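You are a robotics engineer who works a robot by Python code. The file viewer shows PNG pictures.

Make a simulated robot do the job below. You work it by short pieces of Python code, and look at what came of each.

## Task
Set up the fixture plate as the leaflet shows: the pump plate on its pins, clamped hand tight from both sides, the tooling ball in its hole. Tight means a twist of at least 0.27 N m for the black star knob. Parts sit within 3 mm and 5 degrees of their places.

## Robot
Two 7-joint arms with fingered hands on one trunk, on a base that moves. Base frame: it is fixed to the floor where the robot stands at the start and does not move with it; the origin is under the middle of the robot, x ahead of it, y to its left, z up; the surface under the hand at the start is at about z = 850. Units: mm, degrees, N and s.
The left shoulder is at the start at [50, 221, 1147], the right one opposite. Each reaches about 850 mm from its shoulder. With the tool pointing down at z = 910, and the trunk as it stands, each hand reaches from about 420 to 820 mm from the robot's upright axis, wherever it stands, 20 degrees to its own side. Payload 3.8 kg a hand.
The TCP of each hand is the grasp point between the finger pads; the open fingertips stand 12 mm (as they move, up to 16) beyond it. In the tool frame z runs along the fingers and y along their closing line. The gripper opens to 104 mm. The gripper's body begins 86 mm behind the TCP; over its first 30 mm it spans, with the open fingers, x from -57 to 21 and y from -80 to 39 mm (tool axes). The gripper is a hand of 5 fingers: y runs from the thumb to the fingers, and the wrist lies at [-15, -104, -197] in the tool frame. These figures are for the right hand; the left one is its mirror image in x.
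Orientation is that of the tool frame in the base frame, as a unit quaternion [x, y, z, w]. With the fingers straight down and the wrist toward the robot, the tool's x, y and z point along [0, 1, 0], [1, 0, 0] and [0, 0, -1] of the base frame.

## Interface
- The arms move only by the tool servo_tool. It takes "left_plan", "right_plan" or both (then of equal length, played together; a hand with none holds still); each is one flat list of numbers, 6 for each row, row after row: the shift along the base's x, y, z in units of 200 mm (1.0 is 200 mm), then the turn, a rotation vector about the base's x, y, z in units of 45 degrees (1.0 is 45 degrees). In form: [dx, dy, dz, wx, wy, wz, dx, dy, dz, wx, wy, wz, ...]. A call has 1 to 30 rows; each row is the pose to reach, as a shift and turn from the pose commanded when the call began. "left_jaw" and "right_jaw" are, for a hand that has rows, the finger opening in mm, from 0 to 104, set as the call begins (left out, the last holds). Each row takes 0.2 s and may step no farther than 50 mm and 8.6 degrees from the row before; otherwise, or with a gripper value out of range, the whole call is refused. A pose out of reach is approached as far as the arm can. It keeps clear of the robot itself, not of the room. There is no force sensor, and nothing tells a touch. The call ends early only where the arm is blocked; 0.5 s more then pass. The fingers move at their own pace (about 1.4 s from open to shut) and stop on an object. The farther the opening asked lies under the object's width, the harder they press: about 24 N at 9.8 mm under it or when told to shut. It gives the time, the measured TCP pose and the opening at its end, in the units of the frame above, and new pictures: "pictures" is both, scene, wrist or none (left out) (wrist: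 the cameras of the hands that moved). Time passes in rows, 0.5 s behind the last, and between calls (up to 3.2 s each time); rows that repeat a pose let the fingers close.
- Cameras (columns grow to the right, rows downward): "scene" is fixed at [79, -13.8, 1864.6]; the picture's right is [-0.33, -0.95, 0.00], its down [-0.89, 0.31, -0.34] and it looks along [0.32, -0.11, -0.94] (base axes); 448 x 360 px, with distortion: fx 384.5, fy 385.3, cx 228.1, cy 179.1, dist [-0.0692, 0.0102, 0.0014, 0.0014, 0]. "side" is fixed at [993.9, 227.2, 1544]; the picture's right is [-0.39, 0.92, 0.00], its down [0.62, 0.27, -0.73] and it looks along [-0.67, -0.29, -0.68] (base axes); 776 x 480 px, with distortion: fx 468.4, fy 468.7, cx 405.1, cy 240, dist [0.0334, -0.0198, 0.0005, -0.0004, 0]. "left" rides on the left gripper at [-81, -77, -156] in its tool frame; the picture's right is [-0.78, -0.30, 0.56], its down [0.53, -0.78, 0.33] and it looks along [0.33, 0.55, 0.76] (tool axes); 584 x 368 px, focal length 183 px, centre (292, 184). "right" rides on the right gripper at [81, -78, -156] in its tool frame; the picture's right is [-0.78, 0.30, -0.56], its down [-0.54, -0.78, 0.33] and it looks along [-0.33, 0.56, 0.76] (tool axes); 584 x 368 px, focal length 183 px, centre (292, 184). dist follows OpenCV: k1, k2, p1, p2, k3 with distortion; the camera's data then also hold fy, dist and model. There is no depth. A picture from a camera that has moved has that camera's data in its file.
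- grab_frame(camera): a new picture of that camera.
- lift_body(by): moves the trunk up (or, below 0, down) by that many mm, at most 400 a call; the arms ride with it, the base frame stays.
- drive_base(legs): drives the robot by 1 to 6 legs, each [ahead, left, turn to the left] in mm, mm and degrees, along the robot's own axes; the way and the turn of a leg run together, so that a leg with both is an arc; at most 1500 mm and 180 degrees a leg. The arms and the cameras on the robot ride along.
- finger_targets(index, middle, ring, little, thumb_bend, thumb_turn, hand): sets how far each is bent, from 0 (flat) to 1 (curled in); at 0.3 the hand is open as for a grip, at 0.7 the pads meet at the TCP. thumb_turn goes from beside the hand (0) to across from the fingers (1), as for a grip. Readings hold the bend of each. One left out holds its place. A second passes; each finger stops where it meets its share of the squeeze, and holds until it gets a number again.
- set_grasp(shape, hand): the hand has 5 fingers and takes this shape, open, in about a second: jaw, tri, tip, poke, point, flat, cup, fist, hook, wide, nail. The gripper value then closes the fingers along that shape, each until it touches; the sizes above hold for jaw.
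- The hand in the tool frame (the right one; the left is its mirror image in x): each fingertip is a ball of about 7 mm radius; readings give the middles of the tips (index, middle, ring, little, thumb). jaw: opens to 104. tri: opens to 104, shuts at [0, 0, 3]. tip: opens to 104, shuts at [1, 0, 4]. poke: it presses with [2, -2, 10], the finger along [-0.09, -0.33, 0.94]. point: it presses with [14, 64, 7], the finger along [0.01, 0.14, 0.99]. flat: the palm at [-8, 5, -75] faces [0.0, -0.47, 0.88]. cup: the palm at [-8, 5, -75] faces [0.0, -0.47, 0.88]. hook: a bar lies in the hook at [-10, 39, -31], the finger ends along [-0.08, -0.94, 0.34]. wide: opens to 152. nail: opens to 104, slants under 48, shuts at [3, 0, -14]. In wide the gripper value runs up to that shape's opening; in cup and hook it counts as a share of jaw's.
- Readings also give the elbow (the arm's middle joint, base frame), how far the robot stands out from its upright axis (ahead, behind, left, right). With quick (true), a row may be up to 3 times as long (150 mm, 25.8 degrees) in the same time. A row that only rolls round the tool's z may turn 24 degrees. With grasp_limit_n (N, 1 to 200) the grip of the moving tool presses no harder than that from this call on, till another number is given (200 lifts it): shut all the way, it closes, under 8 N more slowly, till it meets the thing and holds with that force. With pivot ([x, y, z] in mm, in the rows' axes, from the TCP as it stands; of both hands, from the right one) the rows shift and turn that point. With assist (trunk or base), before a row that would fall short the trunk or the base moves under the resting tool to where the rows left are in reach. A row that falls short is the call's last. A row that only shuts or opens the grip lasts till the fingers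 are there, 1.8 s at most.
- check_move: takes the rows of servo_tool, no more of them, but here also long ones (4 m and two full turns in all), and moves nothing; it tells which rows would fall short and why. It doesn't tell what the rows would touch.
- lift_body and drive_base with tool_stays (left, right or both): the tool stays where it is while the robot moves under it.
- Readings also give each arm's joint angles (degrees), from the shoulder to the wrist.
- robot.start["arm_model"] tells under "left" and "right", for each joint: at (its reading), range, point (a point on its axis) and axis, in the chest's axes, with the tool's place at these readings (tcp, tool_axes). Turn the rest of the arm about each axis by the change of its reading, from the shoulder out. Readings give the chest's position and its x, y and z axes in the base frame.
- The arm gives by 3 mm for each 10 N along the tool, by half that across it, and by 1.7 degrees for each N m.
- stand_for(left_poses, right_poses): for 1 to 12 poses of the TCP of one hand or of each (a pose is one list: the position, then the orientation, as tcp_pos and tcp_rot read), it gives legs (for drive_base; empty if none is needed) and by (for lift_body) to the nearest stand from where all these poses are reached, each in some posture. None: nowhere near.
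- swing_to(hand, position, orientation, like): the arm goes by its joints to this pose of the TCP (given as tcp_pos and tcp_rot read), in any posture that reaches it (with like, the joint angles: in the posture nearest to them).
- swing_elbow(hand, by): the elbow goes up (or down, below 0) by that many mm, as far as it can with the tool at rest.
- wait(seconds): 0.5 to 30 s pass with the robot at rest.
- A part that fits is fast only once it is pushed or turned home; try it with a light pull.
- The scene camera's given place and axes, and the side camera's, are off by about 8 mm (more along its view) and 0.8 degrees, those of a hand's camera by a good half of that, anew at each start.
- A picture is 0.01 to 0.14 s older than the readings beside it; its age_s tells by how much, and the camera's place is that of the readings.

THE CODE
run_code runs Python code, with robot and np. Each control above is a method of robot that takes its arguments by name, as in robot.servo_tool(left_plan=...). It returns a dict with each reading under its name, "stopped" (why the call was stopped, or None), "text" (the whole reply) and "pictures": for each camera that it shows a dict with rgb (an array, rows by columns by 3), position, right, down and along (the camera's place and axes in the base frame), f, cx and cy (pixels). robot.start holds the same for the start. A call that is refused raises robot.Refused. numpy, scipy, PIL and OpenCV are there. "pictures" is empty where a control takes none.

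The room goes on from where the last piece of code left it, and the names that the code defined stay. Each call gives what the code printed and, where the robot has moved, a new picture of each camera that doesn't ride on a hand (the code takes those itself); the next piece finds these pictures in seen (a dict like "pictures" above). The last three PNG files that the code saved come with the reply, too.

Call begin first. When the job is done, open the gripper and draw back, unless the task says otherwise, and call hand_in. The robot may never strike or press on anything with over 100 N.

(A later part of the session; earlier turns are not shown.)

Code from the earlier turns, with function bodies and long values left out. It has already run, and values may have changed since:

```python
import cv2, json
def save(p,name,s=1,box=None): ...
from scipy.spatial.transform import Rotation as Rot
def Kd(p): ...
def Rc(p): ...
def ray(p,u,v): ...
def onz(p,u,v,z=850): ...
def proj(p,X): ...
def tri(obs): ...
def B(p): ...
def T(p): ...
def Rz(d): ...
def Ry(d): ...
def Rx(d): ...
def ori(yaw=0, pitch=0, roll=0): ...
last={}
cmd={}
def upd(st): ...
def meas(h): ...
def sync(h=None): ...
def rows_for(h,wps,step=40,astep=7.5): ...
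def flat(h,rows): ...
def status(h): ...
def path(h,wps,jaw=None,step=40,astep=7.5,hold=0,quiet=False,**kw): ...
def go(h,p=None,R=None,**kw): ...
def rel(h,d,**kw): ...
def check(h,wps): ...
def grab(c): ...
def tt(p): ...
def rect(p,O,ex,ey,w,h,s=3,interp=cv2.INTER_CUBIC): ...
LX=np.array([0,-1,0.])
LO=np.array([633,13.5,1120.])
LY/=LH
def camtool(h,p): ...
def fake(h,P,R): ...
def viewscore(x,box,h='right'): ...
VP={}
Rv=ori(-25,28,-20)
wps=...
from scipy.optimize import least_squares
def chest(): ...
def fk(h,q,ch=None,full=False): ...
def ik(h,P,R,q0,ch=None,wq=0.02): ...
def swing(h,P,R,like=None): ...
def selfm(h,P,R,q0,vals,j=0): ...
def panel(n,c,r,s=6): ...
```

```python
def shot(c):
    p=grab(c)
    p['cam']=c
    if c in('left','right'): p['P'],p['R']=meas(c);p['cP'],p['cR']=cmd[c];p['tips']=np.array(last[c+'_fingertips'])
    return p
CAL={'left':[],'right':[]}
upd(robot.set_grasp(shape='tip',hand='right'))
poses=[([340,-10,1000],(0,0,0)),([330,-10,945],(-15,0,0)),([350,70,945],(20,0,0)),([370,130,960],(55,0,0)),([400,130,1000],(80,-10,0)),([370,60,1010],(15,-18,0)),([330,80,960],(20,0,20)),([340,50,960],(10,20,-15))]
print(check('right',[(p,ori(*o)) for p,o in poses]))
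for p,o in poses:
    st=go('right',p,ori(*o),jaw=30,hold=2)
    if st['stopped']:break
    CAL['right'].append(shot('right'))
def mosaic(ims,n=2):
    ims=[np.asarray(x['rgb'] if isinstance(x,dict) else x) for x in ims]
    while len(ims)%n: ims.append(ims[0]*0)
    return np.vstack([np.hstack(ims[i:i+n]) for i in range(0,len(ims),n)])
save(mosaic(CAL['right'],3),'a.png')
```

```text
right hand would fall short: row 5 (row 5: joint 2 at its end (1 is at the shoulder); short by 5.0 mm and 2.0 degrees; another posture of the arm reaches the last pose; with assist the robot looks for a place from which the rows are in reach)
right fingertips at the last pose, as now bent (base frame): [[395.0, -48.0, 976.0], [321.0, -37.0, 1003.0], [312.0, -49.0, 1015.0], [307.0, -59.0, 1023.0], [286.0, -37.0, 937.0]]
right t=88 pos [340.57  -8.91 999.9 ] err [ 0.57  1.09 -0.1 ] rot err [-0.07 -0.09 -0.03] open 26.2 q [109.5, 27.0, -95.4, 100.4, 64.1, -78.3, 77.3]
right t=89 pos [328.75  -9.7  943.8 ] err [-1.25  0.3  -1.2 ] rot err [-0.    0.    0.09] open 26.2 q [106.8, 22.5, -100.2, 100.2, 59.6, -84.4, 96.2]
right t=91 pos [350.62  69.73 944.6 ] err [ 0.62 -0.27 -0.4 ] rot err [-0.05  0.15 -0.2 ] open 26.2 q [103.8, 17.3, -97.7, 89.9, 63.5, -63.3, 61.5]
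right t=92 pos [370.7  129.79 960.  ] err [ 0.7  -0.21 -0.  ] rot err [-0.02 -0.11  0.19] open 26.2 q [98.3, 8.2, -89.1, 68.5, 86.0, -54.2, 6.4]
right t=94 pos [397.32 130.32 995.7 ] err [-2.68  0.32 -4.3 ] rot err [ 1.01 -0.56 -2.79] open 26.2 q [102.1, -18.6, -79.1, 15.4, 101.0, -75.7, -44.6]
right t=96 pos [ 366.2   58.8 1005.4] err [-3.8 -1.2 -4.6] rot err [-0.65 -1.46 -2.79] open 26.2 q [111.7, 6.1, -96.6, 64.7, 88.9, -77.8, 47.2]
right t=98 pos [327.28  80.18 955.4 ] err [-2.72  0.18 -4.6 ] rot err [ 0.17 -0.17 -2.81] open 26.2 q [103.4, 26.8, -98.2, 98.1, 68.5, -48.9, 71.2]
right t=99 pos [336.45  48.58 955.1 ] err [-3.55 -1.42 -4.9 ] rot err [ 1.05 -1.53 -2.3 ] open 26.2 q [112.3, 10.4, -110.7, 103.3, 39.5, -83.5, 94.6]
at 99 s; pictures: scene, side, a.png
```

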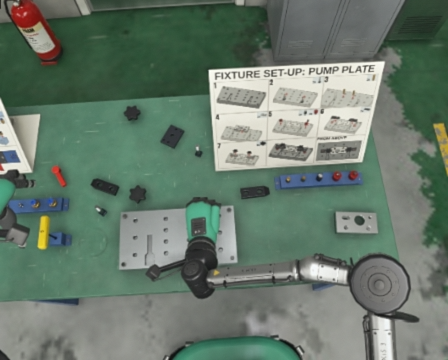

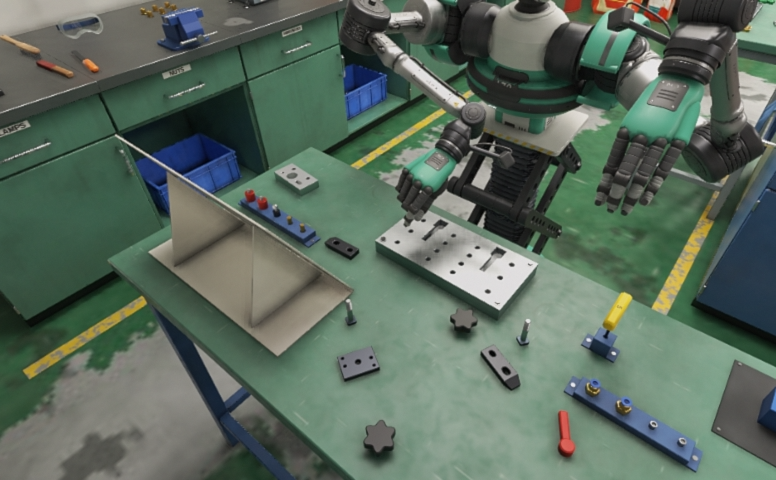

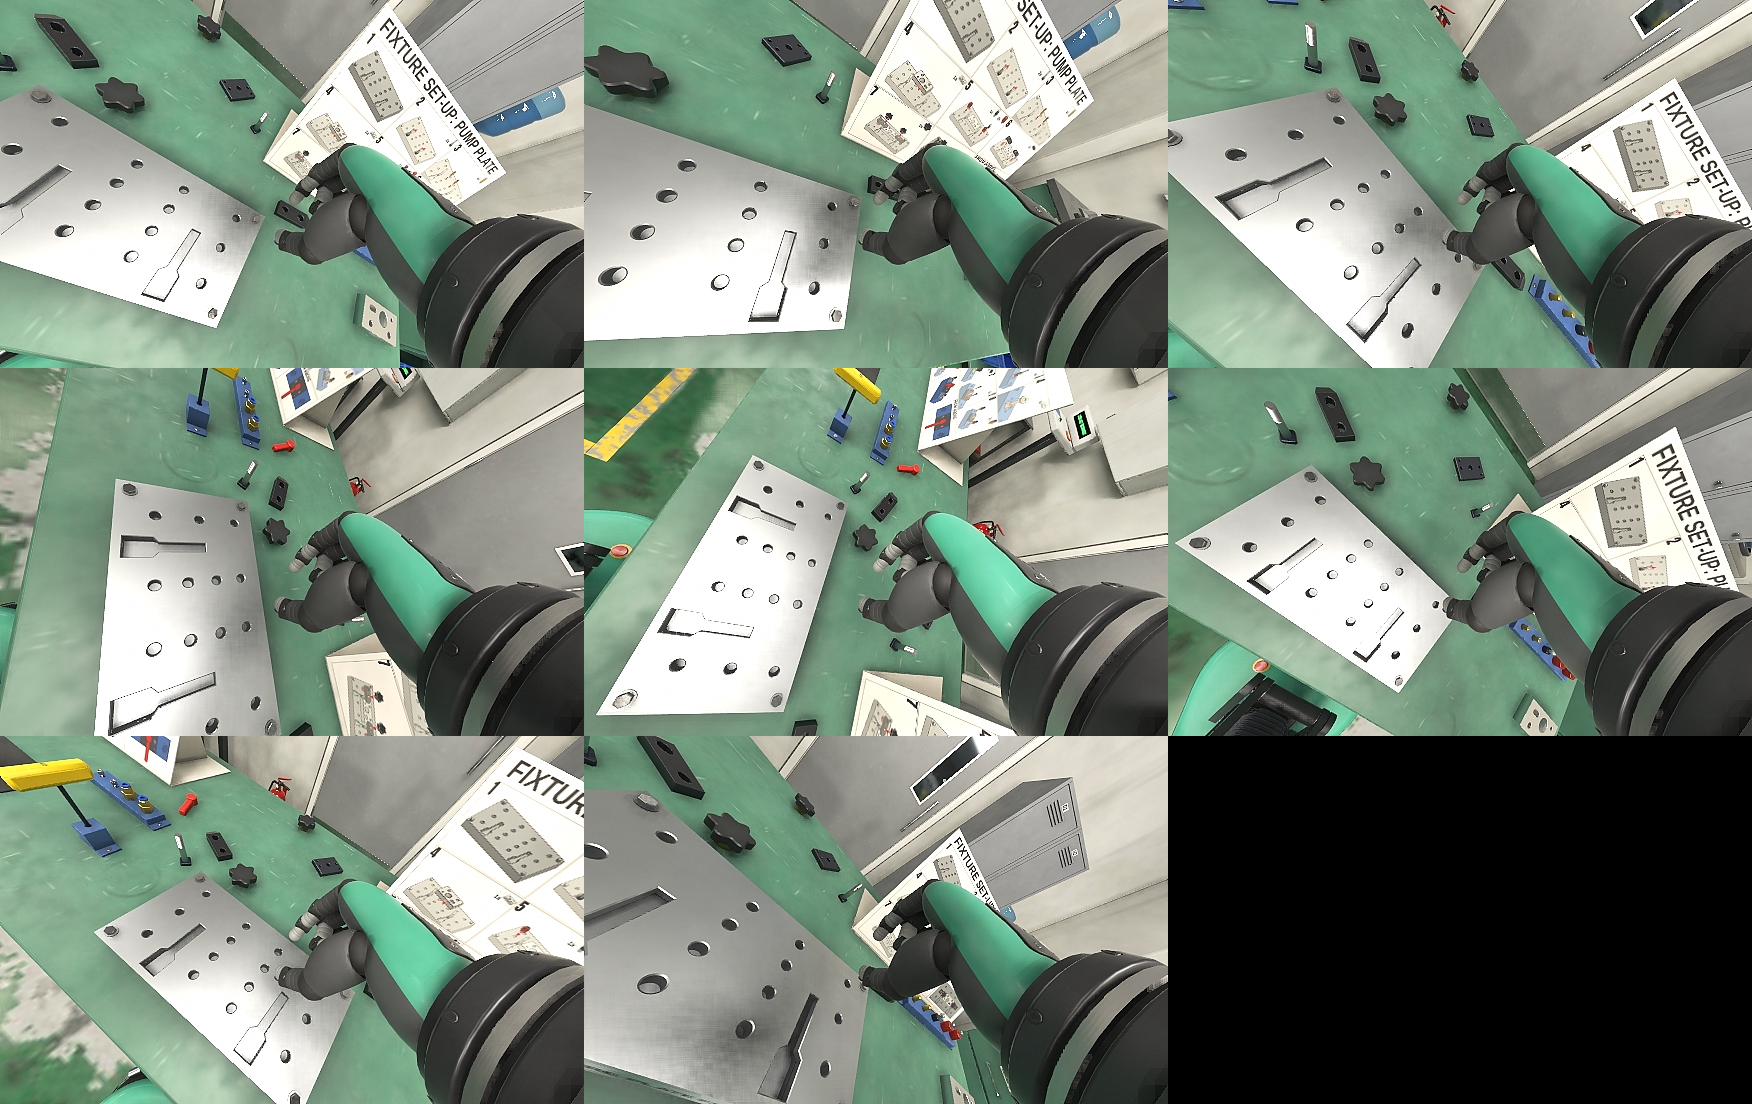

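```python
sync('right')
_path=path
def path(h,wps,**kw):
    st=_path(h,wps,**kw)
    p,R=meas(h);pc,Rc_=cmd[h]
    extra=[x for x in st['text'].split('\n') if not x.startswith(('clock','left_','right_','trunk','robot x','stands','chest'))]
    if extra: print('NOTE',extra)
    if np.linalg.norm(p-pc)>4.5 or np.degrees(Rot.from_matrix(R@Rc_.T).magnitude())>1.5: print('!! large error',p-pc)
    return st
go('right',[330,-230,1050],ori(0),jaw=30)
upd(robot.set_grasp(shape='tip',hand='left'))
poses=[([340,270,1010],(0,0,0)),([330,260,960],(15,0,0)),([350,190,950],(-20,0,0)),([370,130,960],(-55,0,0)),([380,150,1000],(-75,-5,0)),([370,200,1010],(-15,-18,0)),([330,180,960],(-20,0,-20)),([340,210,960],(-10,20,15))]
print(check('left',[(p,ori(*o)) for p,o in poses]))
```

```text
right t=102 pos [ 329.01 -228.8  1051.6 ] err [-0.99  1.2   1.6 ] rot err [ 0.18 -0.14 -0.03] open 26.2 q [125.9, 62.8, -104.8, 112.0, 76.8, -70.2, 52.2]
NOTE ["right joints allow a turn about the tool's z of: [150.0, -140.0]"]
every row is in reach
left fingertips at the last pose, as now bent (base frame): [[434.0, 87.0, 978.0], [365.0, 116.0, 1002.0], [365.0, 132.0, 1009.0], [365.0, 141.0, 1020.0], [334.0, 135.0, 937.0]]
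at 103 s; pictures: scene, side
```

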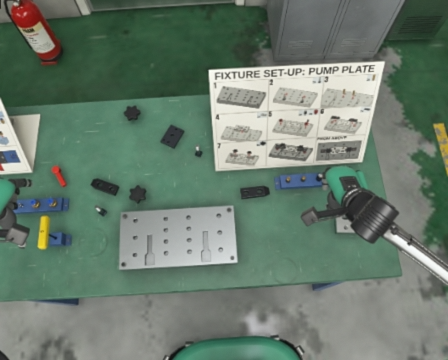

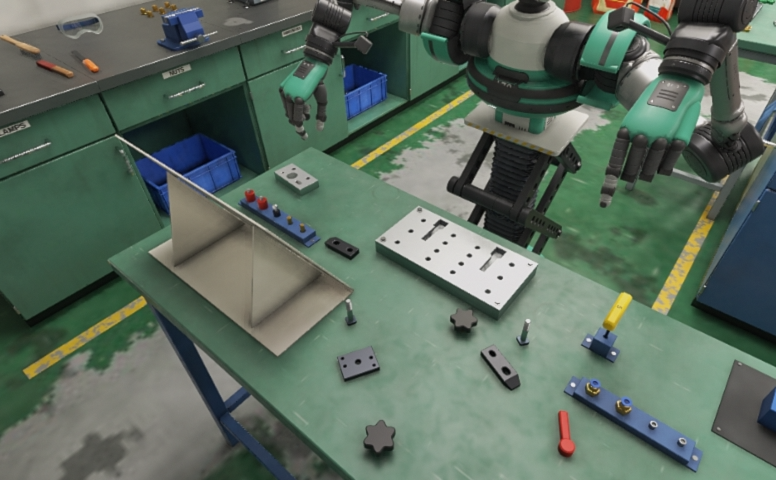

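```python
for p,o in poses:
    c=check('left',[(p,ori(*o))])
    if not c.startswith('every'): print('skip',p,c[:150]);continue
    st=go('left',p,ori(*o),jaw=30,hold=2)
    if st['stopped']:break
    CAL['left'].append(shot('left'))
go('left',[320,330,1060],ori(0))
save(mosaic(CAL['left'],3),'a.png')
```

```text
left t=107 pos [ 339.7  270.  1010.3] err [-0.3  0.   0.3] rot err [0.05 0.25 0.13] open 26.9 q [57.8, 54.2, -30.3, 110.3, 52.6, -90.2, 34.0]
NOTE ["left joints allow a turn about the tool's z of: [140.0, -160.0]"]
left t=108 pos [331.97 258.21 959.5 ] err [ 1.97 -1.79 -0.5 ] rot err [-0.26  0.01 -0.15] open 28.4 q [52.6, 52.4, -34.4, 114.6, 40.3, -93.3, 52.1]
NOTE ["left joints allow a turn about the tool's z of: [200.0, -130.0]"]
left t=109 pos [350.34 188.58 948.9 ] err [ 0.34 -1.42 -1.1 ] rot err [-0.16  0.17  0.01] open 28.4 q [55.2, 46.8, -36.7, 107.1, 53.9, -79.9, 20.0]
NOTE ["left joints allow a turn about the tool's z of: [170.0, -170.0]"]
left t=111 pos [369.75 129.11 959.4 ] err [-0.25 -0.89 -0.6 ] rot err [ 0.05  0.15 -0.05] open 28.5 q [64.3, 35.4, -39.6, 89.7, 71.7, -80.8, -18.3]
NOTE ["left joints allow a turn about the tool's z of: [80.0, -180.0]"]
left t=112 pos [381.22 149.1  999.5 ] err [ 1.22 -0.9  -0.5 ] rot err [-0.16 -0.13 -0.19] open 28.5 q [76.1, 29.6, -40.9, 72.4, 80.6, -94.3, -42.5]
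NOTE ["left joints allow a turn about the tool's z of: [50.0, -190.0]"]
left t=114 pos [ 372.08  200.01 1009.8 ] err [ 2.08  0.01 -0.2 ] rot err [-0.06 -0.05  0.23] open 28.5 q [77.7, 35.3, -45.4, 83.1, 60.5, -100.7, 18.2]
NOTE ["left joints allow a turn about the tool's z of: [80.0, -110.0]"]
left t=116 pos [330.96 179.16 959.7 ] err [ 0.96 -0.84 -0.3 ] rot err [-0.16 -0.01  0.31] open 28.5 q [49.9, 51.4, -30.1, 105.2, 73.5, -72.5, 20.8]
NOTE ["left joints allow a turn about the tool's z of: [110.0, -180.0]"]
left t=117 pos [342.81 209.01 959.  ] err [ 2.81 -0.99 -1.  ] rot err [-0.02 -0.26 -0.07] open 28.5 q [45.9, 54.8, -41.0, 126.2, 19.0, -75.0, 41.8]
NOTE ["left joints allow a turn about the tool's z of: [220.0, -60.0]"]
left t=119 pos [ 322.68  328.38 1058.9 ] err [ 2.68 -1.62 -1.1 ] rot err [-0.34  0.12 -0.28] open 28.5 q [59.3, 62.0, -23.8, 108.3, 62.5, -91.5, 27.1]
NOTE ["left joints allow a turn about the tool's z of: [110.0, -150.0]"]
at 119 s; pictures: scene, side, a.png
```

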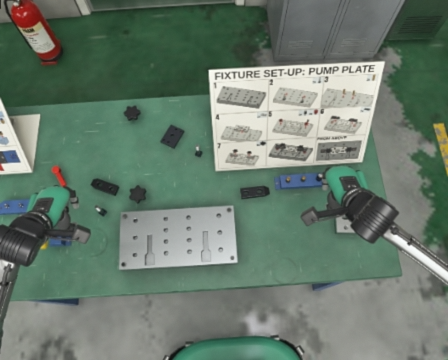

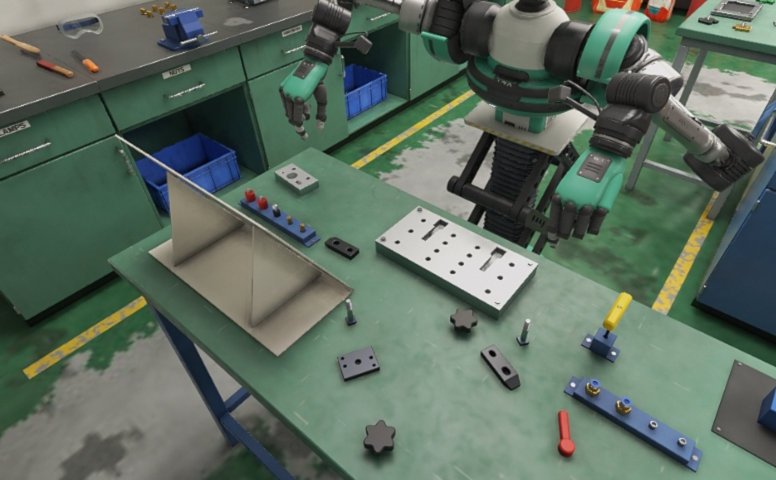

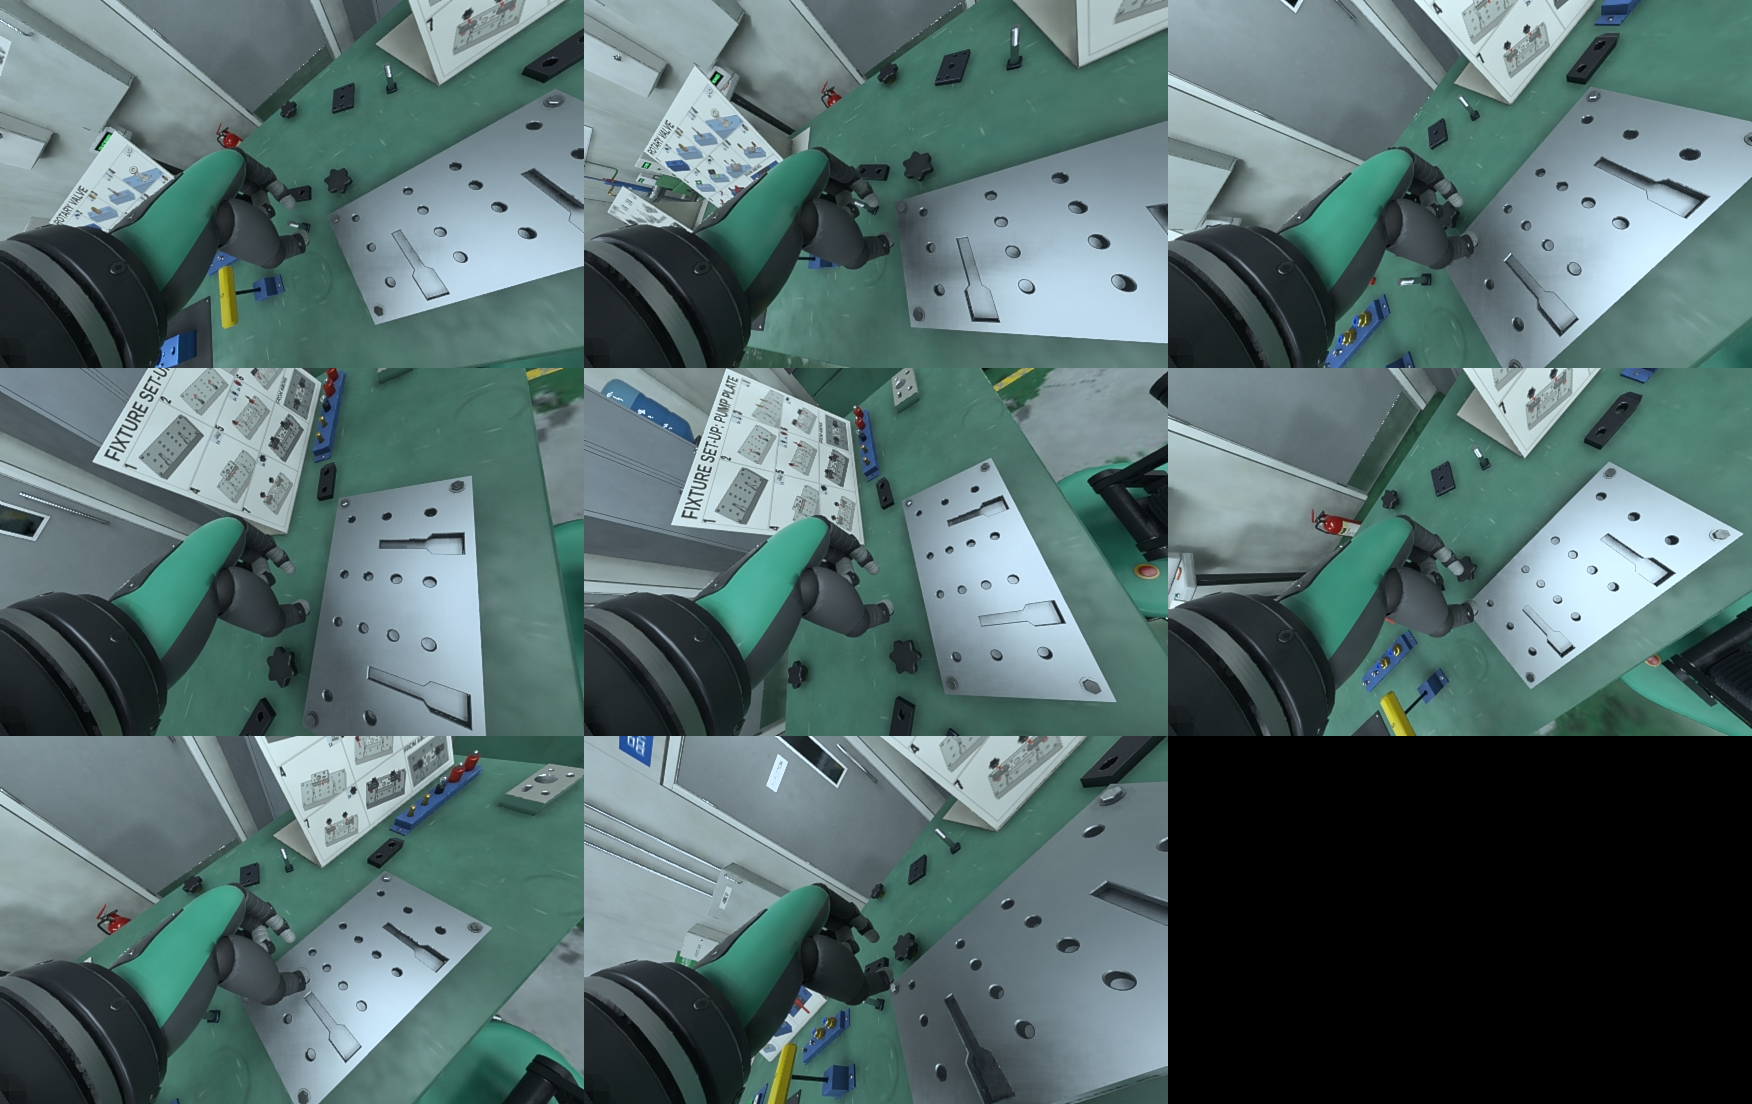

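```python
def top(p,a0,b0,z,da,db,s=4,grid=10):
    im=rect(p,[a0+da/2,b0+db/2,z],[0,-1,0],[-1,0,0],db,da,s).copy()
    if grid:
        for a in np.arange(np.ceil((a0-da/2)/grid)*grid,a0+da/2,grid):
            y=int(round((a0+da/2-a)*s));cv2.line(im,(0,y),(6,y),(255,255,0),1);cv2.putText(im,'%d'%a,(8,y+4),0,0.4,(255,255,0),1)
        for b in np.arange(np.ceil((b0-db/2)/grid)*grid,b0+db/2,grid):
            x=int(round((b0+db/2-b)*s));cv2.line(im,(x,0),(x,6),(255,255,0),1);cv2.putText(im,'%d'%b,(x-12,18),0,0.35,(255,255,0),1)
    return im
print(tri([(CAL['right'][0],217,327),(CAL['right'][1],845-584,329),(CAL['right'][5],1399-1168,692-368),(CAL['right'][4],597-584,715-368)]))
print(tri([(CAL['left'][0],376,324),(CAL['left'][1],912-584,327),(CAL['left'][5],1531-1168,688-368),(CAL['left'][4],1116-584,702-368)]))
save(np.vstack([top(CAL['right'][3],290,130,876,180,330,4.5),top(CAL['left'][3],290,130,876,180,330,4.5)]),'a.png')
```

```text
(array([224.95, -21.29, 885.58]), [0.8, 2.4, 2.5, 2.2])
(array([222.64, 276.03, 881.29]), [1.3, 0.6, 0.6, 1.8])
at 119 s; pictures: a.png
```

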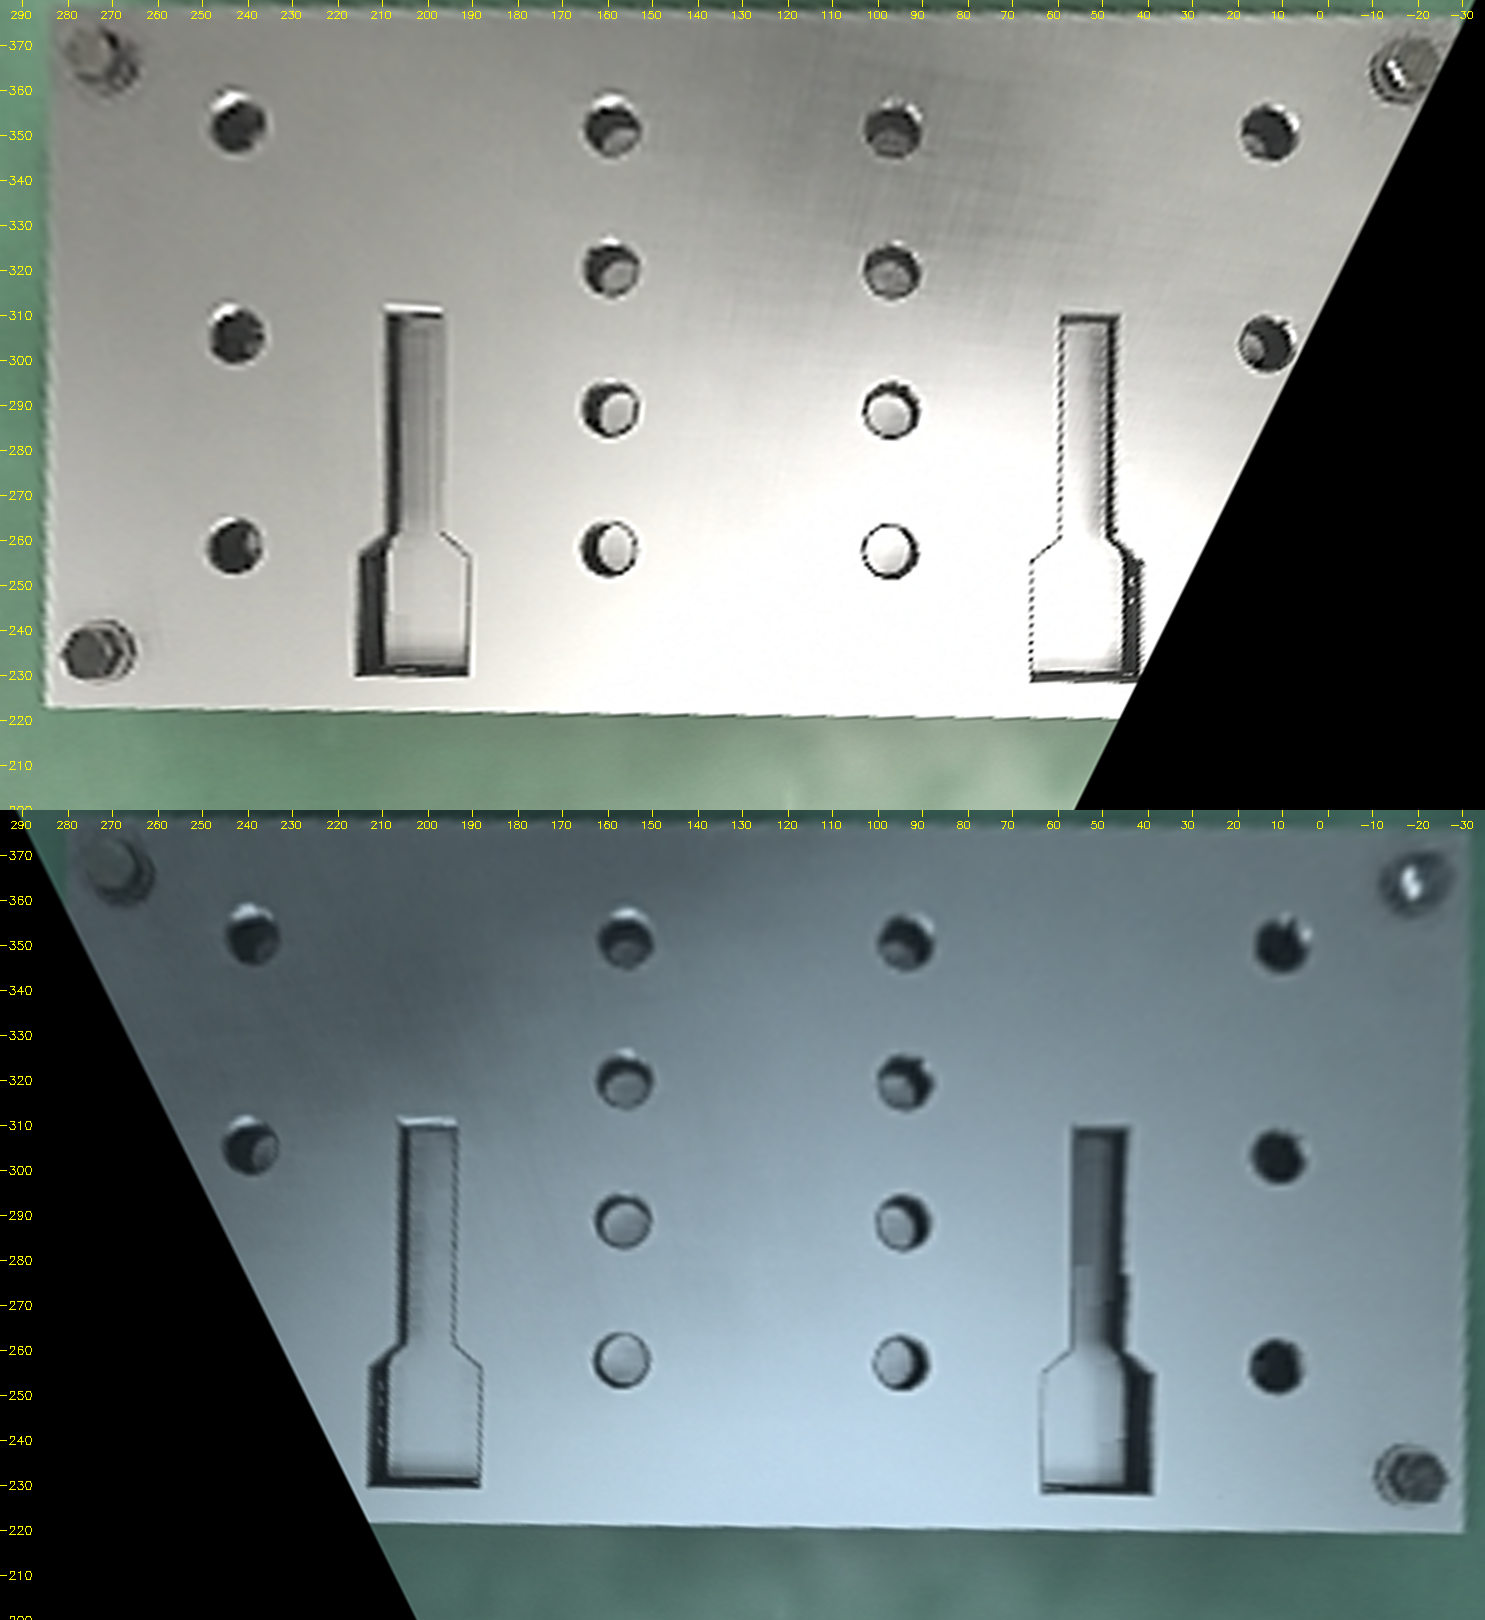

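```python
from scipy.ndimage import map_coordinates, gaussian_filter
HOLES=[(u,v) for v in(110,-110) for u in(50,5,-40)]+[(u,v) for v in(30,-30) for u in(50,20,-10,-40)]
def circ(c,r,n=24,z=0):
    t=np.arange(n)*2*np.pi/n;N=np.c_[np.cos(t),np.sin(t),0*t]
    return np.array([c[0],c[1],z])+N*r,N
def seg(a,b,d=4,z=0,m=1.5):
    a=np.array([a[0],a[1],z],float);b=np.array([b[0],b[1],z],float);L=np.linalg.norm(b-a);t=(b-a)/L
    s=np.linspace(m,L-m,max(2,int(L/d)));return a+s[:,None]*t,np.tile([t[1],-t[0],0],(len(s),1))
def platemodel(r=6.1):
    E=[circ(c,r) for c in HOLES]
    E+=[seg(*x) for x in [((75,150),(75,-150)),((75,-150),(-75,-150)),((-75,-150),(-75,150)),((-75,150),(75,150))]]
    return np.vstack([e[0] for e in E]),np.vstack([e[1] for e in E])
PM,PN=platemodel()
def pj(Rcw,tc,X):
    c=(X-tc)@Rcw;z=np.maximum(c[...,2:],1)
    return c[...,:2]/z*182.9+[292,184]
def handmask(h):
    m=np.ones((368,584),bool)
    poly=np.array([[268,240],[272,190],[300,150],[345,138],[480,210],[584,210],[584,368],[410,368],[400,290],[360,255],[310,275]])
    if h=='left': poly=np.c_[584-poly[:,0],poly[:,1]]
    return cv2.fillPoly(m.astype('u1'),[poly.astype('i4')],0)>0
def edges(p,Rcw,tc,X,N,win,mask=None,sig=0.6):
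    g=np.asarray(p['rgb']).astype(float);g=np.stack([gaussian_filter(np.sqrt(g[...,i]+10),sig) for i in range(3)])
    uv=pj(Rcw,tc,X);Tn=np.cross(N,[0,0,1.]);t2=pj(Rcw,tc,X+Tn*0.2)-uv;t2/=np.linalg.norm(t2,axis=1,keepdims=True)+1e-9
    n2=np.c_[t2[:,1],-t2[:,0]]
    ok=(uv[:,0]>win+2)&(uv[:,0]<581-win)&(uv[:,1]>win+2)&(uv[:,1]<365-win)
    if mask is not None: ok&=mask[np.clip(uv[:,1].astype(int),0,367),np.clip(uv[:,0].astype(int),0,583)]
    s=np.arange(-win-0.5,win+0.51,0.125);q=uv[:,None]+s[None,:,None]*n2[:,None]
    pr=np.stack([map_coordinates(g[i],[q[...,1],q[...,0]],order=3,mode='nearest') for i in range(3)])
    gr=np.sqrt(((pr[...,8:]-pr[...,:-8])**2).sum(0));s=s[4:-4]
    k=(gr*np.exp(-0.5*(s/(win*1.0))**2)).argmax(1);val=gr[np.arange(len(k)),k]
    # climb to the true local peak
    for _ in range(8):
        kp=np.minimum(k+1,len(s)-1);km=np.maximum(k-1,0);i=np.arange(len(k))
        k=np.where(gr[i,kp]>gr[i,k],kp,np.where(gr[i,km]>gr[i,k],km,k))
    ok&=(val>0.5)&(k>0)&(k<len(s)-1)
    return uv+n2*s[k][:,None],n2,ok
def fitpose(p,X,N,wins=(7,5,3,2,1.5,1.5),mask=None,Rcw=None,tc=None):
    Rcw=Rc(p) if Rcw is None else Rcw;tc=np.array(p['position']) if tc is None else tc
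    u,_,vt=np.linalg.svd(Rcw);Rcw=u@vt
    for w in wins:
        q,n2,ok=edges(p,Rcw,tc,X,N,w,mask)
        def f(x): return np.r_[((pj(Rot.from_rotvec(x[:3]/200).as_matrix()@Rcw,tc+x[3:],X[ok])-q[ok])*n2[ok]).sum(1),x*0.05]
        o=least_squares(f,np.zeros(6),loss='cauchy',f_scale=max(0.35,w/4))
        Rcw=Rot.from_rotvec(o.x[:3]/200).as_matrix()@Rcw;tc=tc+o.x[3:]
    return Rcw,tc,(q[ok],n2[ok],ok),np.median(np.abs(o.fun[:-6])),ok.sum()
PL=np.array([297.,127.,884.,-0.5])
def pw(X,PL=None):
    PL=globals()['PL'] if PL is None else PL
    return np.array(X,float)@Rz(PL[3]).T+PL[:3]
ims=[]
for h in CAL:
    for p in CAL[h]:
        p['fit']=fitpose(p,pw(PM),PN@Rz(PL[3]).T,mask=handmask(h))
        Rcw,tc=p['fit'][:2]
        print(h,p['fit'][3:],p['R'].T@(tc-p['P']),np.degrees(Rot.from_matrix(Rc(p).T@Rcw).as_rotvec()))
        im=p['rgb'].copy()
        for u in pj(Rcw,tc,pw(PM)):
            if 0<u[0]<583 and 0<u[1]<367: im[int(round(u[1])),int(round(u[0]))]=(255,0,0)
        ims.append(im)
save(mosaic(ims[:8],3),'a.png');save(mosaic(ims[8:],3),'b.png')
```

```text
left (np.float64(0.248300048350414), np.int64(454)) [ -79.92  -75.21 -154.47] [-0.44  0.17  0.24]
left (np.float64(0.2452410547823297), np.int64(387)) [ -78.34  -77.82 -155.74] [-0.14 -0.02  0.07]
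left (np.float64(0.241439401292509), np.int64(470)) [ -78.55  -77.44 -155.71] [-0.22  0.19  0.16]
left (np.float64(0.24707394479409495), np.int64(476)) [ -79.73  -76.17 -155.5 ] [-0.24  0.26 -0.03]
left (np.float64(0.24750164993985252), np.int64(560)) [ -81.34  -78.08 -154.9 ] [-0.09 -0.08  0.13]
left (np.float64(0.2490443240563595), np.int64(542)) [ -80.86  -83.09 -153.62] [ 0.4  -0.65 -0.06]
left (np.float64(0.2501479122457014), np.int64(463)) [ -80.21  -77.13 -155.65] [-0.48  0.02  0.2 ]
left (np.float64(0.14133549918259208), np.int64(322)) [ -77.55  -77.05 -155.44] [-0.09  0.32 -0.06]
right (np.float64(0.24156519123217288), np.int64(469)) [  78.19  -79.44 -154.5 ] [-0.19 -0.49 -0.01]
right (np.float64(0.13681398168305356), np.int64(382)) [  77.82  -79.01 -155.97] [-0.13 -0.23 -0.  ]
right (np.float64(0.13576752305234552), np.int64(478)) [  78.76  -79.25 -153.94] [-0.07 -0.39  0.08]
right (np.float64(0.13883319874760242), np.int64(469)) [  78.76  -77.23 -155.23] [-0.06 -0.35  0.08]
right (np.float64(0.12806706402708729), np.int64(558)) [  79.91  -77.94 -154.99] [-0.04 -0.04  0.05]
right (np.float64(0.13156647278391964), np.int64(529)) [  78.5   -82.63 -154.54] [0.31 0.03 0.33]
right (np.float64(0.12881598635773558), np.int64(458)) [  80.02  -79.27 -153.54] [-0.1  -0.25 -0.02]
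right (np.float64(0.1280155024483074), np.int64(356)) [  79.    -78.01 -155.17] [-0.1  -0.24 -0.07]
at 119 s; pictures: a.png, b.png
```

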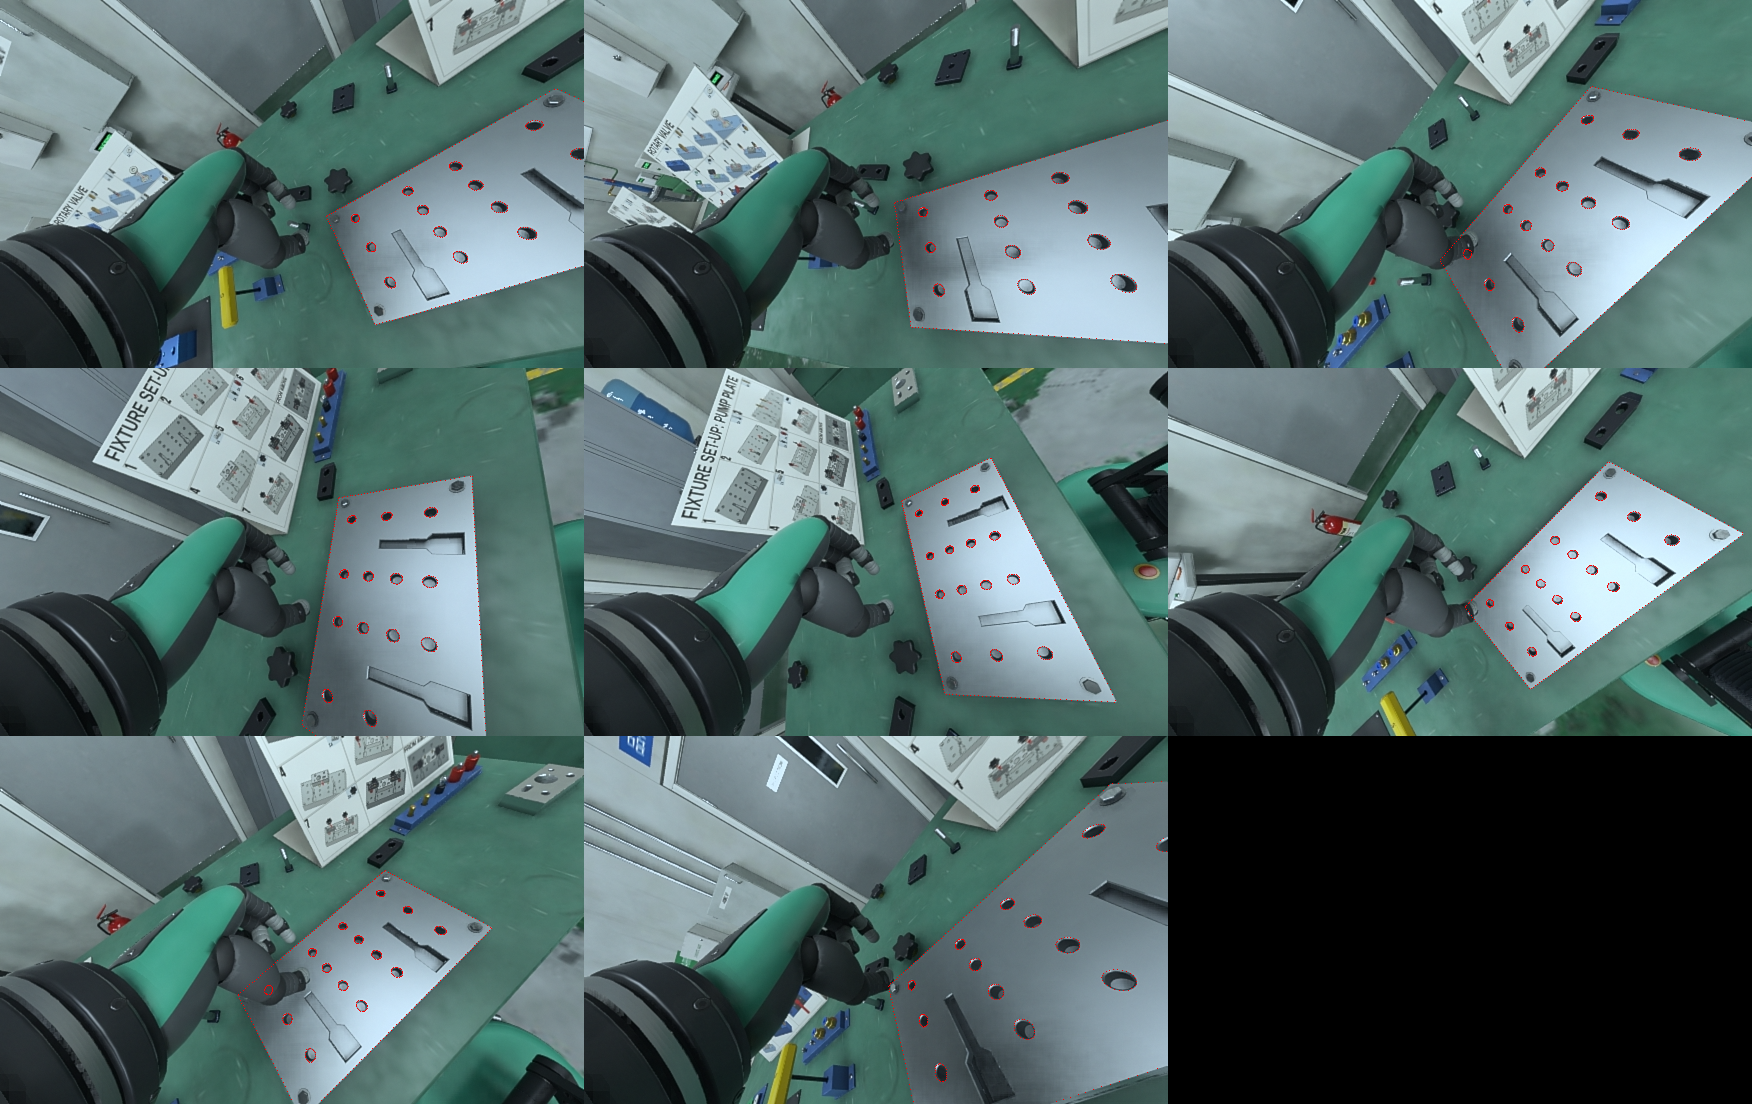

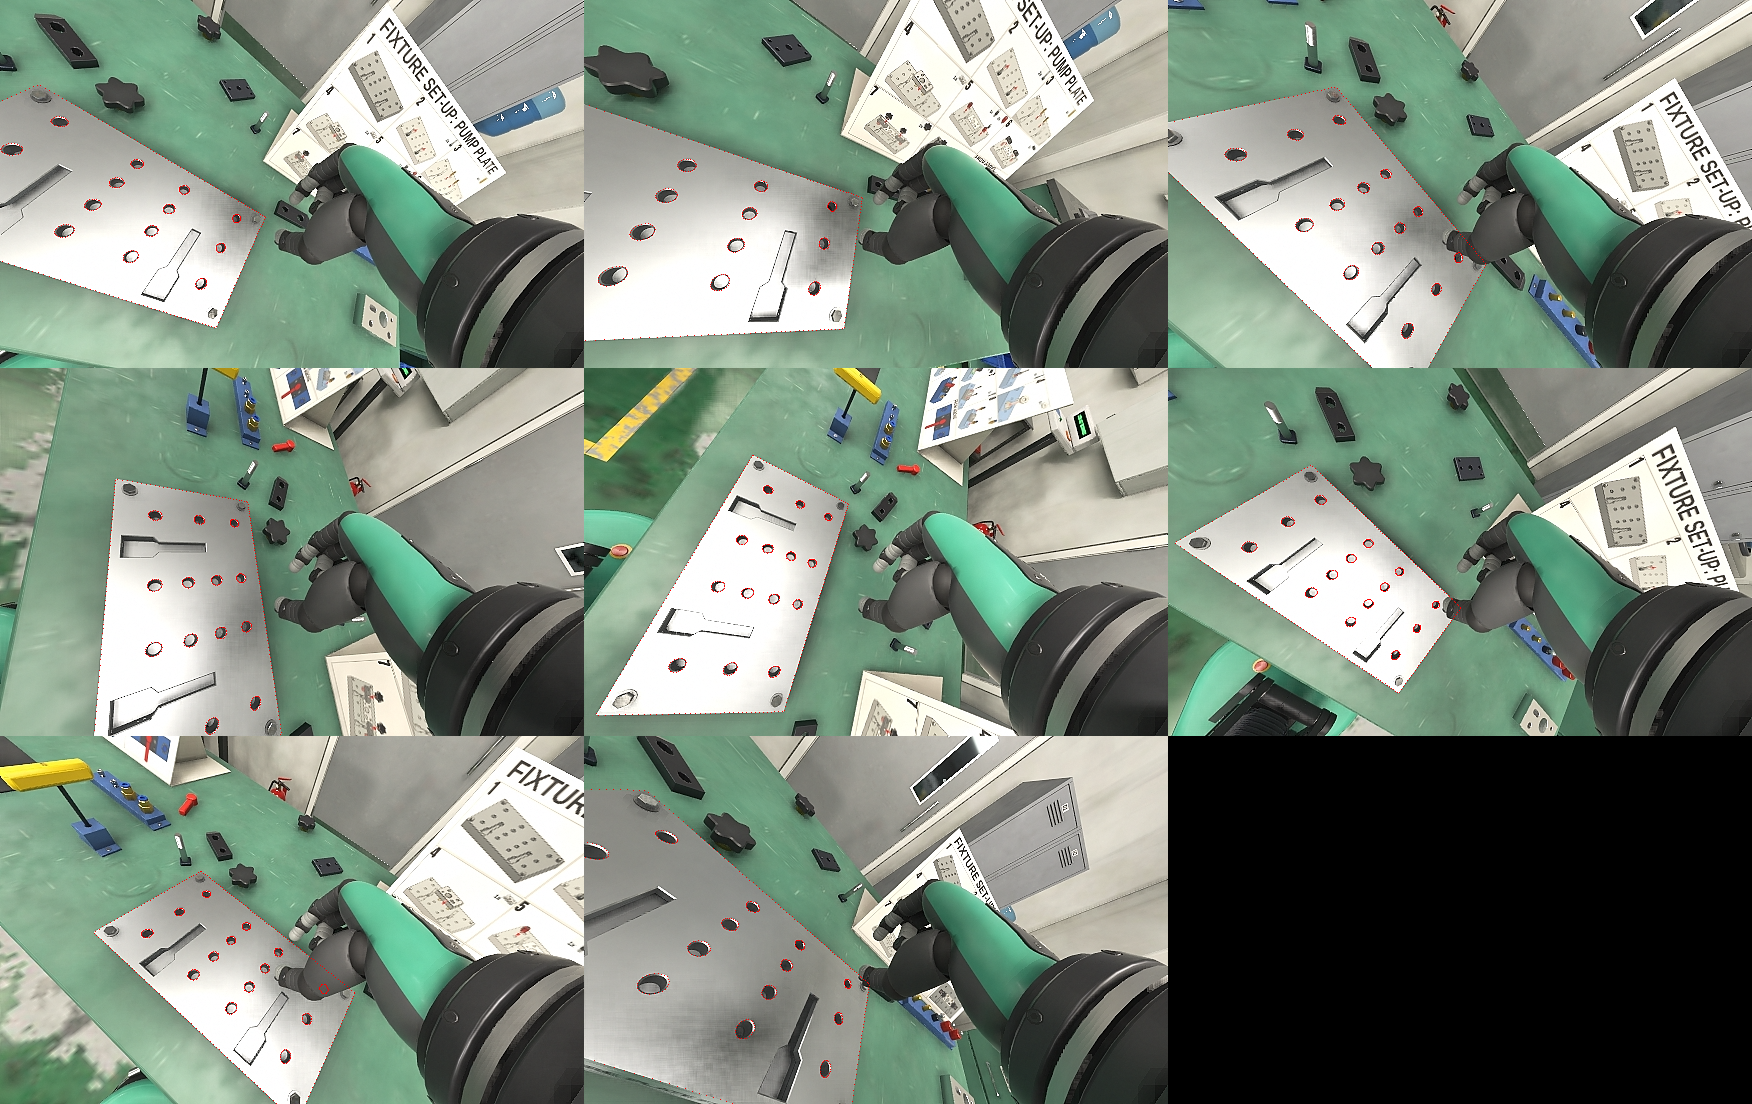

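```python
def ortho(M): u,_,vt=np.linalg.svd(M);return u@vt
MT0={}
for h in CAL:
    MT0[h]=(np.mean([p['R'].T@(p['position']-p['P']) for p in CAL[h]],0),ortho(np.mean([p['R'].T@Rc(p) for p in CAL[h]],0)))
    print(h,MT0[h][0],np.std([p['R'].T@(p['position']-p['P']) for p in CAL[h]],0))
allv=[p for h in CAL for p in CAL[h]]
ishole=np.arange(len(PM))<14*24
def unpack(x):
    MT={h:(MT0[h][0]+x[8+6*i:11+6*i],Rot.from_rotvec(np.radians(x[11+6*i:14+6*i])).as_matrix()@MT0[h][1]) for i,h in enumerate(CAL)}
    return PL0+x[:4],MT
PL0=PL.copy()
def f(x):
    pl,MT=unpack(x);res=[]
    X=pw((PM+PN*np.where(ishole,x[4],x[5])[:,None]),pl)
    for i,p in enumerate(allv):
        d=x[20+6*i:26+6*i];t,C=MT[p['cam']]
        R=Rot.from_rotvec(np.radians(d[3:])).as_matrix()@p['R'];P=p['P']+d[:3]
        q,n2,ok=p['fit'][2]
        r_=((pj(R@C,P+R@t,X[ok])+x[6:8]-q)*n2).sum(1)/0.4
        res.append(np.sign(r_)*np.sqrt(np.log1p(r_**2))*0.6);res.append(d/[.45,.45,.45,.12,.12,.12])
    return np.concatenate(res+[x[8:20]/np.tile([4,4,4,.45,.45,.45],2),x[6:8]/0.7])
o=least_squares(f,np.zeros(20+6*len(allv)))
PL,MT=unpack(o.x);sd=np.sqrt(np.diag(np.linalg.inv(o.jac.T@o.jac)))
print(PL,o.x[4:20],'\n',sd[:20]);print(o.x[20:].reshape(-1,6))
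PPO=o.x[6:8].copy()
```

```text
left [ -80.45  -77.93 -156.31] [0.61 0.91 0.55]
right [  80.78  -76.72 -156.06] [1.04 1.13 0.81]
[298.84 125.94 881.77  -0.16] [-0.19 -0.39 -0.66 -0.12  0.51  2.16  1.84  0.15  0.17 -0.36 -3.33 -1.    3.18  0.22  0.28 -0.35] 
 [0.25 0.26 0.53 0.12 0.01 0.03 0.13 0.11 0.38 0.38 0.57 0.07 0.06 0.13 0.38 0.38 0.57 0.07 0.06 0.13]
[[ 0.89 -1.08 -0.5  -0.01 -0.12  0.01]
 [-0.14  0.62  0.53  0.03  0.02  0.1 ]
 [-0.03  0.46  0.16  0.    0.01 -0.04]
 [ 0.57 -0.78  0.08  0.01  0.01  0.01]
 [ 0.04  0.18  0.2   0.05  0.01 -0.03]
 [-0.65  0.04  0.14 -0.04  0.    0.01]
 [-0.18  0.29 -0.03  0.12  0.01 -0.09]
 [-0.36  0.04 -0.66 -0.1  -0.02  0.01]
 [-0.9  -0.18 -0.42 -0.11  0.16 -0.04]
 [ 0.55 -0.47  1.02  0.03  0.02 -0.14]
 [ 0.02  0.1  -0.82  0.04 -0.03  0.1 ]
 [ 0.09  0.21  0.23  0.01  0.07  0.05]
 [ 0.15  0.21  0.15  0.06 -0.01  0.02]
 [ 0.13  0.11  0.54  0.12 -0.08 -0.07]
 [-0.76 -0.07 -0.42 -0.16  0.06  0.05]
 [ 0.59  0.32 -0.19  0.02 -0.1   0.09]]
at 119 s; pictures: none, as the robot has not moved
```

```python
def setcam(p,Rcw,tc):
    p['position']=tc;p['right'],p['down'],p['along']=Rcw.T
def corr(p):
    t,C=MT[p['cam']];setcam(p,p['R']@C,p['P']+p['R']@t);p['cx'],p['cy']=292+PPO[0],184+PPO[1];return p
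def pj(Rcw,tc,X):
    c=(X-tc)@Rcw;z=np.maximum(c[...,2:],1)
    return c[...,:2]/z*182.9+np.array([292,184])+PPO
PM=PM+PN*np.where(ishole,o.x[4],o.x[5])[:,None]
def loc(p,wins=(2.5,1.5,1.5),verbose=True,mask=None,sel=None):
    # refine the tool pose on the fixture plate's edges, with the readings as prior
    h=p['cam'];t,C=MT[h];X=pw(PM);N=PN@Rz(PL[3]).T;d=np.zeros(6)
    if sel is not None: X,N=X[sel],N[sel]
    m=handmask(h) if mask is None else mask&handmask(h)
    def pose(d):
        R=Rot.from_rotvec(np.radians(d[3:])).as_matrix()@p['R'];return p['P']+d[:3],R
    for w in wins:
        P,R=pose(d);q,n2,ok=edges(p,R@C,P+R@t,X,N,w,m)
        def f(d):
            P,R=pose(d);r_=((pj(R@C,P+R@t,X[ok])-q[ok])*n2[ok]).sum(1)/0.4
            return np.r_[np.sign(r_)*np.sqrt(np.log1p(r_**2))*0.6,d/[.6,.6,.6,.12,.12,.12]]
        d=least_squares(f,d).x
    p['Pv'],p['Rv']=pose(d);setcam(p,p['Rv']@C,p['Pv']+p['Rv']@t)
    if verbose: print('loc',h,'n',ok.sum(),'d',d,'vs cmd',p['Pv']-p['cP'])
    return p
for p in allv: loc(corr(p),verbose=False)
_shot=shot
def shot(c): return corr(_shot(c))
def zoom(p,X,r=40,s=8,grid=True):
    u,v=proj(p,X)[0];u0,v0=int(round(u))-r,int(round(v))-r
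    M=np.array([[s,0,-(u0-0.5)*s-0.5],[0,s,-(v0-0.5)*s-0.5]],float)
    im=cv2.warpAffine(np.asarray(p['rgb']),M,(2*r*s,2*r*s),flags=cv2.INTER_CUBIC)
    if grid:
        for x in range((u0//10+1)*10,u0+2*r,10):
            X_=int((x-u0+.5)*s);cv2.line(im,(X_,0),(X_,6),(255,255,0));cv2.putText(im,str(x),(X_-12,18),0,0.38,(255,255,0))
        for y in range((v0//10+1)*10,v0+2*r,10):
            Y_=int((y-v0+.5)*s);cv2.line(im,(0,Y_),(6,Y_),(255,255,0));cv2.putText(im,str(y),(8,Y_+4),0,0.38,(255,255,0))
    return im
def vview(p,X,w=50,h=90,s=7,zc=None):
    # picture on the upright plane through X that faces the camera
    X=np.array(X,float);d=X-p['position'];d[2]=0;d/=np.linalg.norm(d);ex=np.array([d[1],-d[0],0])
    im=rect(p,X-ex*w/2+[0,0,h/2],ex,[0,0,-1],w,h,s).copy()
    for z in np.arange(np.ceil((X[2]-h/2)/10)*10,X[2]+h/2,10):
        y=int(round((X[2]+h/2-z)*s));cv2.line(im,(0,y),(8,y),(255,255,0));cv2.putText(im,'%d'%z,(10,y+4),0,0.4,(255,255,0))
    for x in range(-int(w/2//10)*10,int(w/2)+1,10):
        xx=int(round((w/2+x)*s));cv2.line(im,(xx,0),(xx,10 if x else 25),(255,255,0))
    return im
CR,CL=CAL['right'],CAL['left']
b1=tri([(CR[2],1309-1168,27),(CR[5],1270-1168,405-368),(CR[3],253,464-368),(CR[4],866-584,474-368),(CL[2],1403-1168,282)]);print(b1)
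b2=tri([(CL[0],388,68),(CL[1],1015-584,31),(CR[1],833-584,74),(CR[4],914-584,649-368)]);print(b2)
save(np.hstack([vview(p,[b1[0][0],b1[0][1],890]) for p in (CR[2],CR[5],CR[3],CL[2])]),'a.png')
save(np.hstack([vview(p,[b2[0][0],b2[0][1],890]) for p in (CL[0],CL[1],CR[1],CR[4])]),'b.png')
```

```text
(array([387.36, 338.43, 898.75]), [1.4, 1.6, 0.9, 1.4, 1.7])
(array([540.27,  64.99, 905.02]), [2.7, 1.3, 2.0, 3.5])
at 119 s; pictures: a.png, b.png
```

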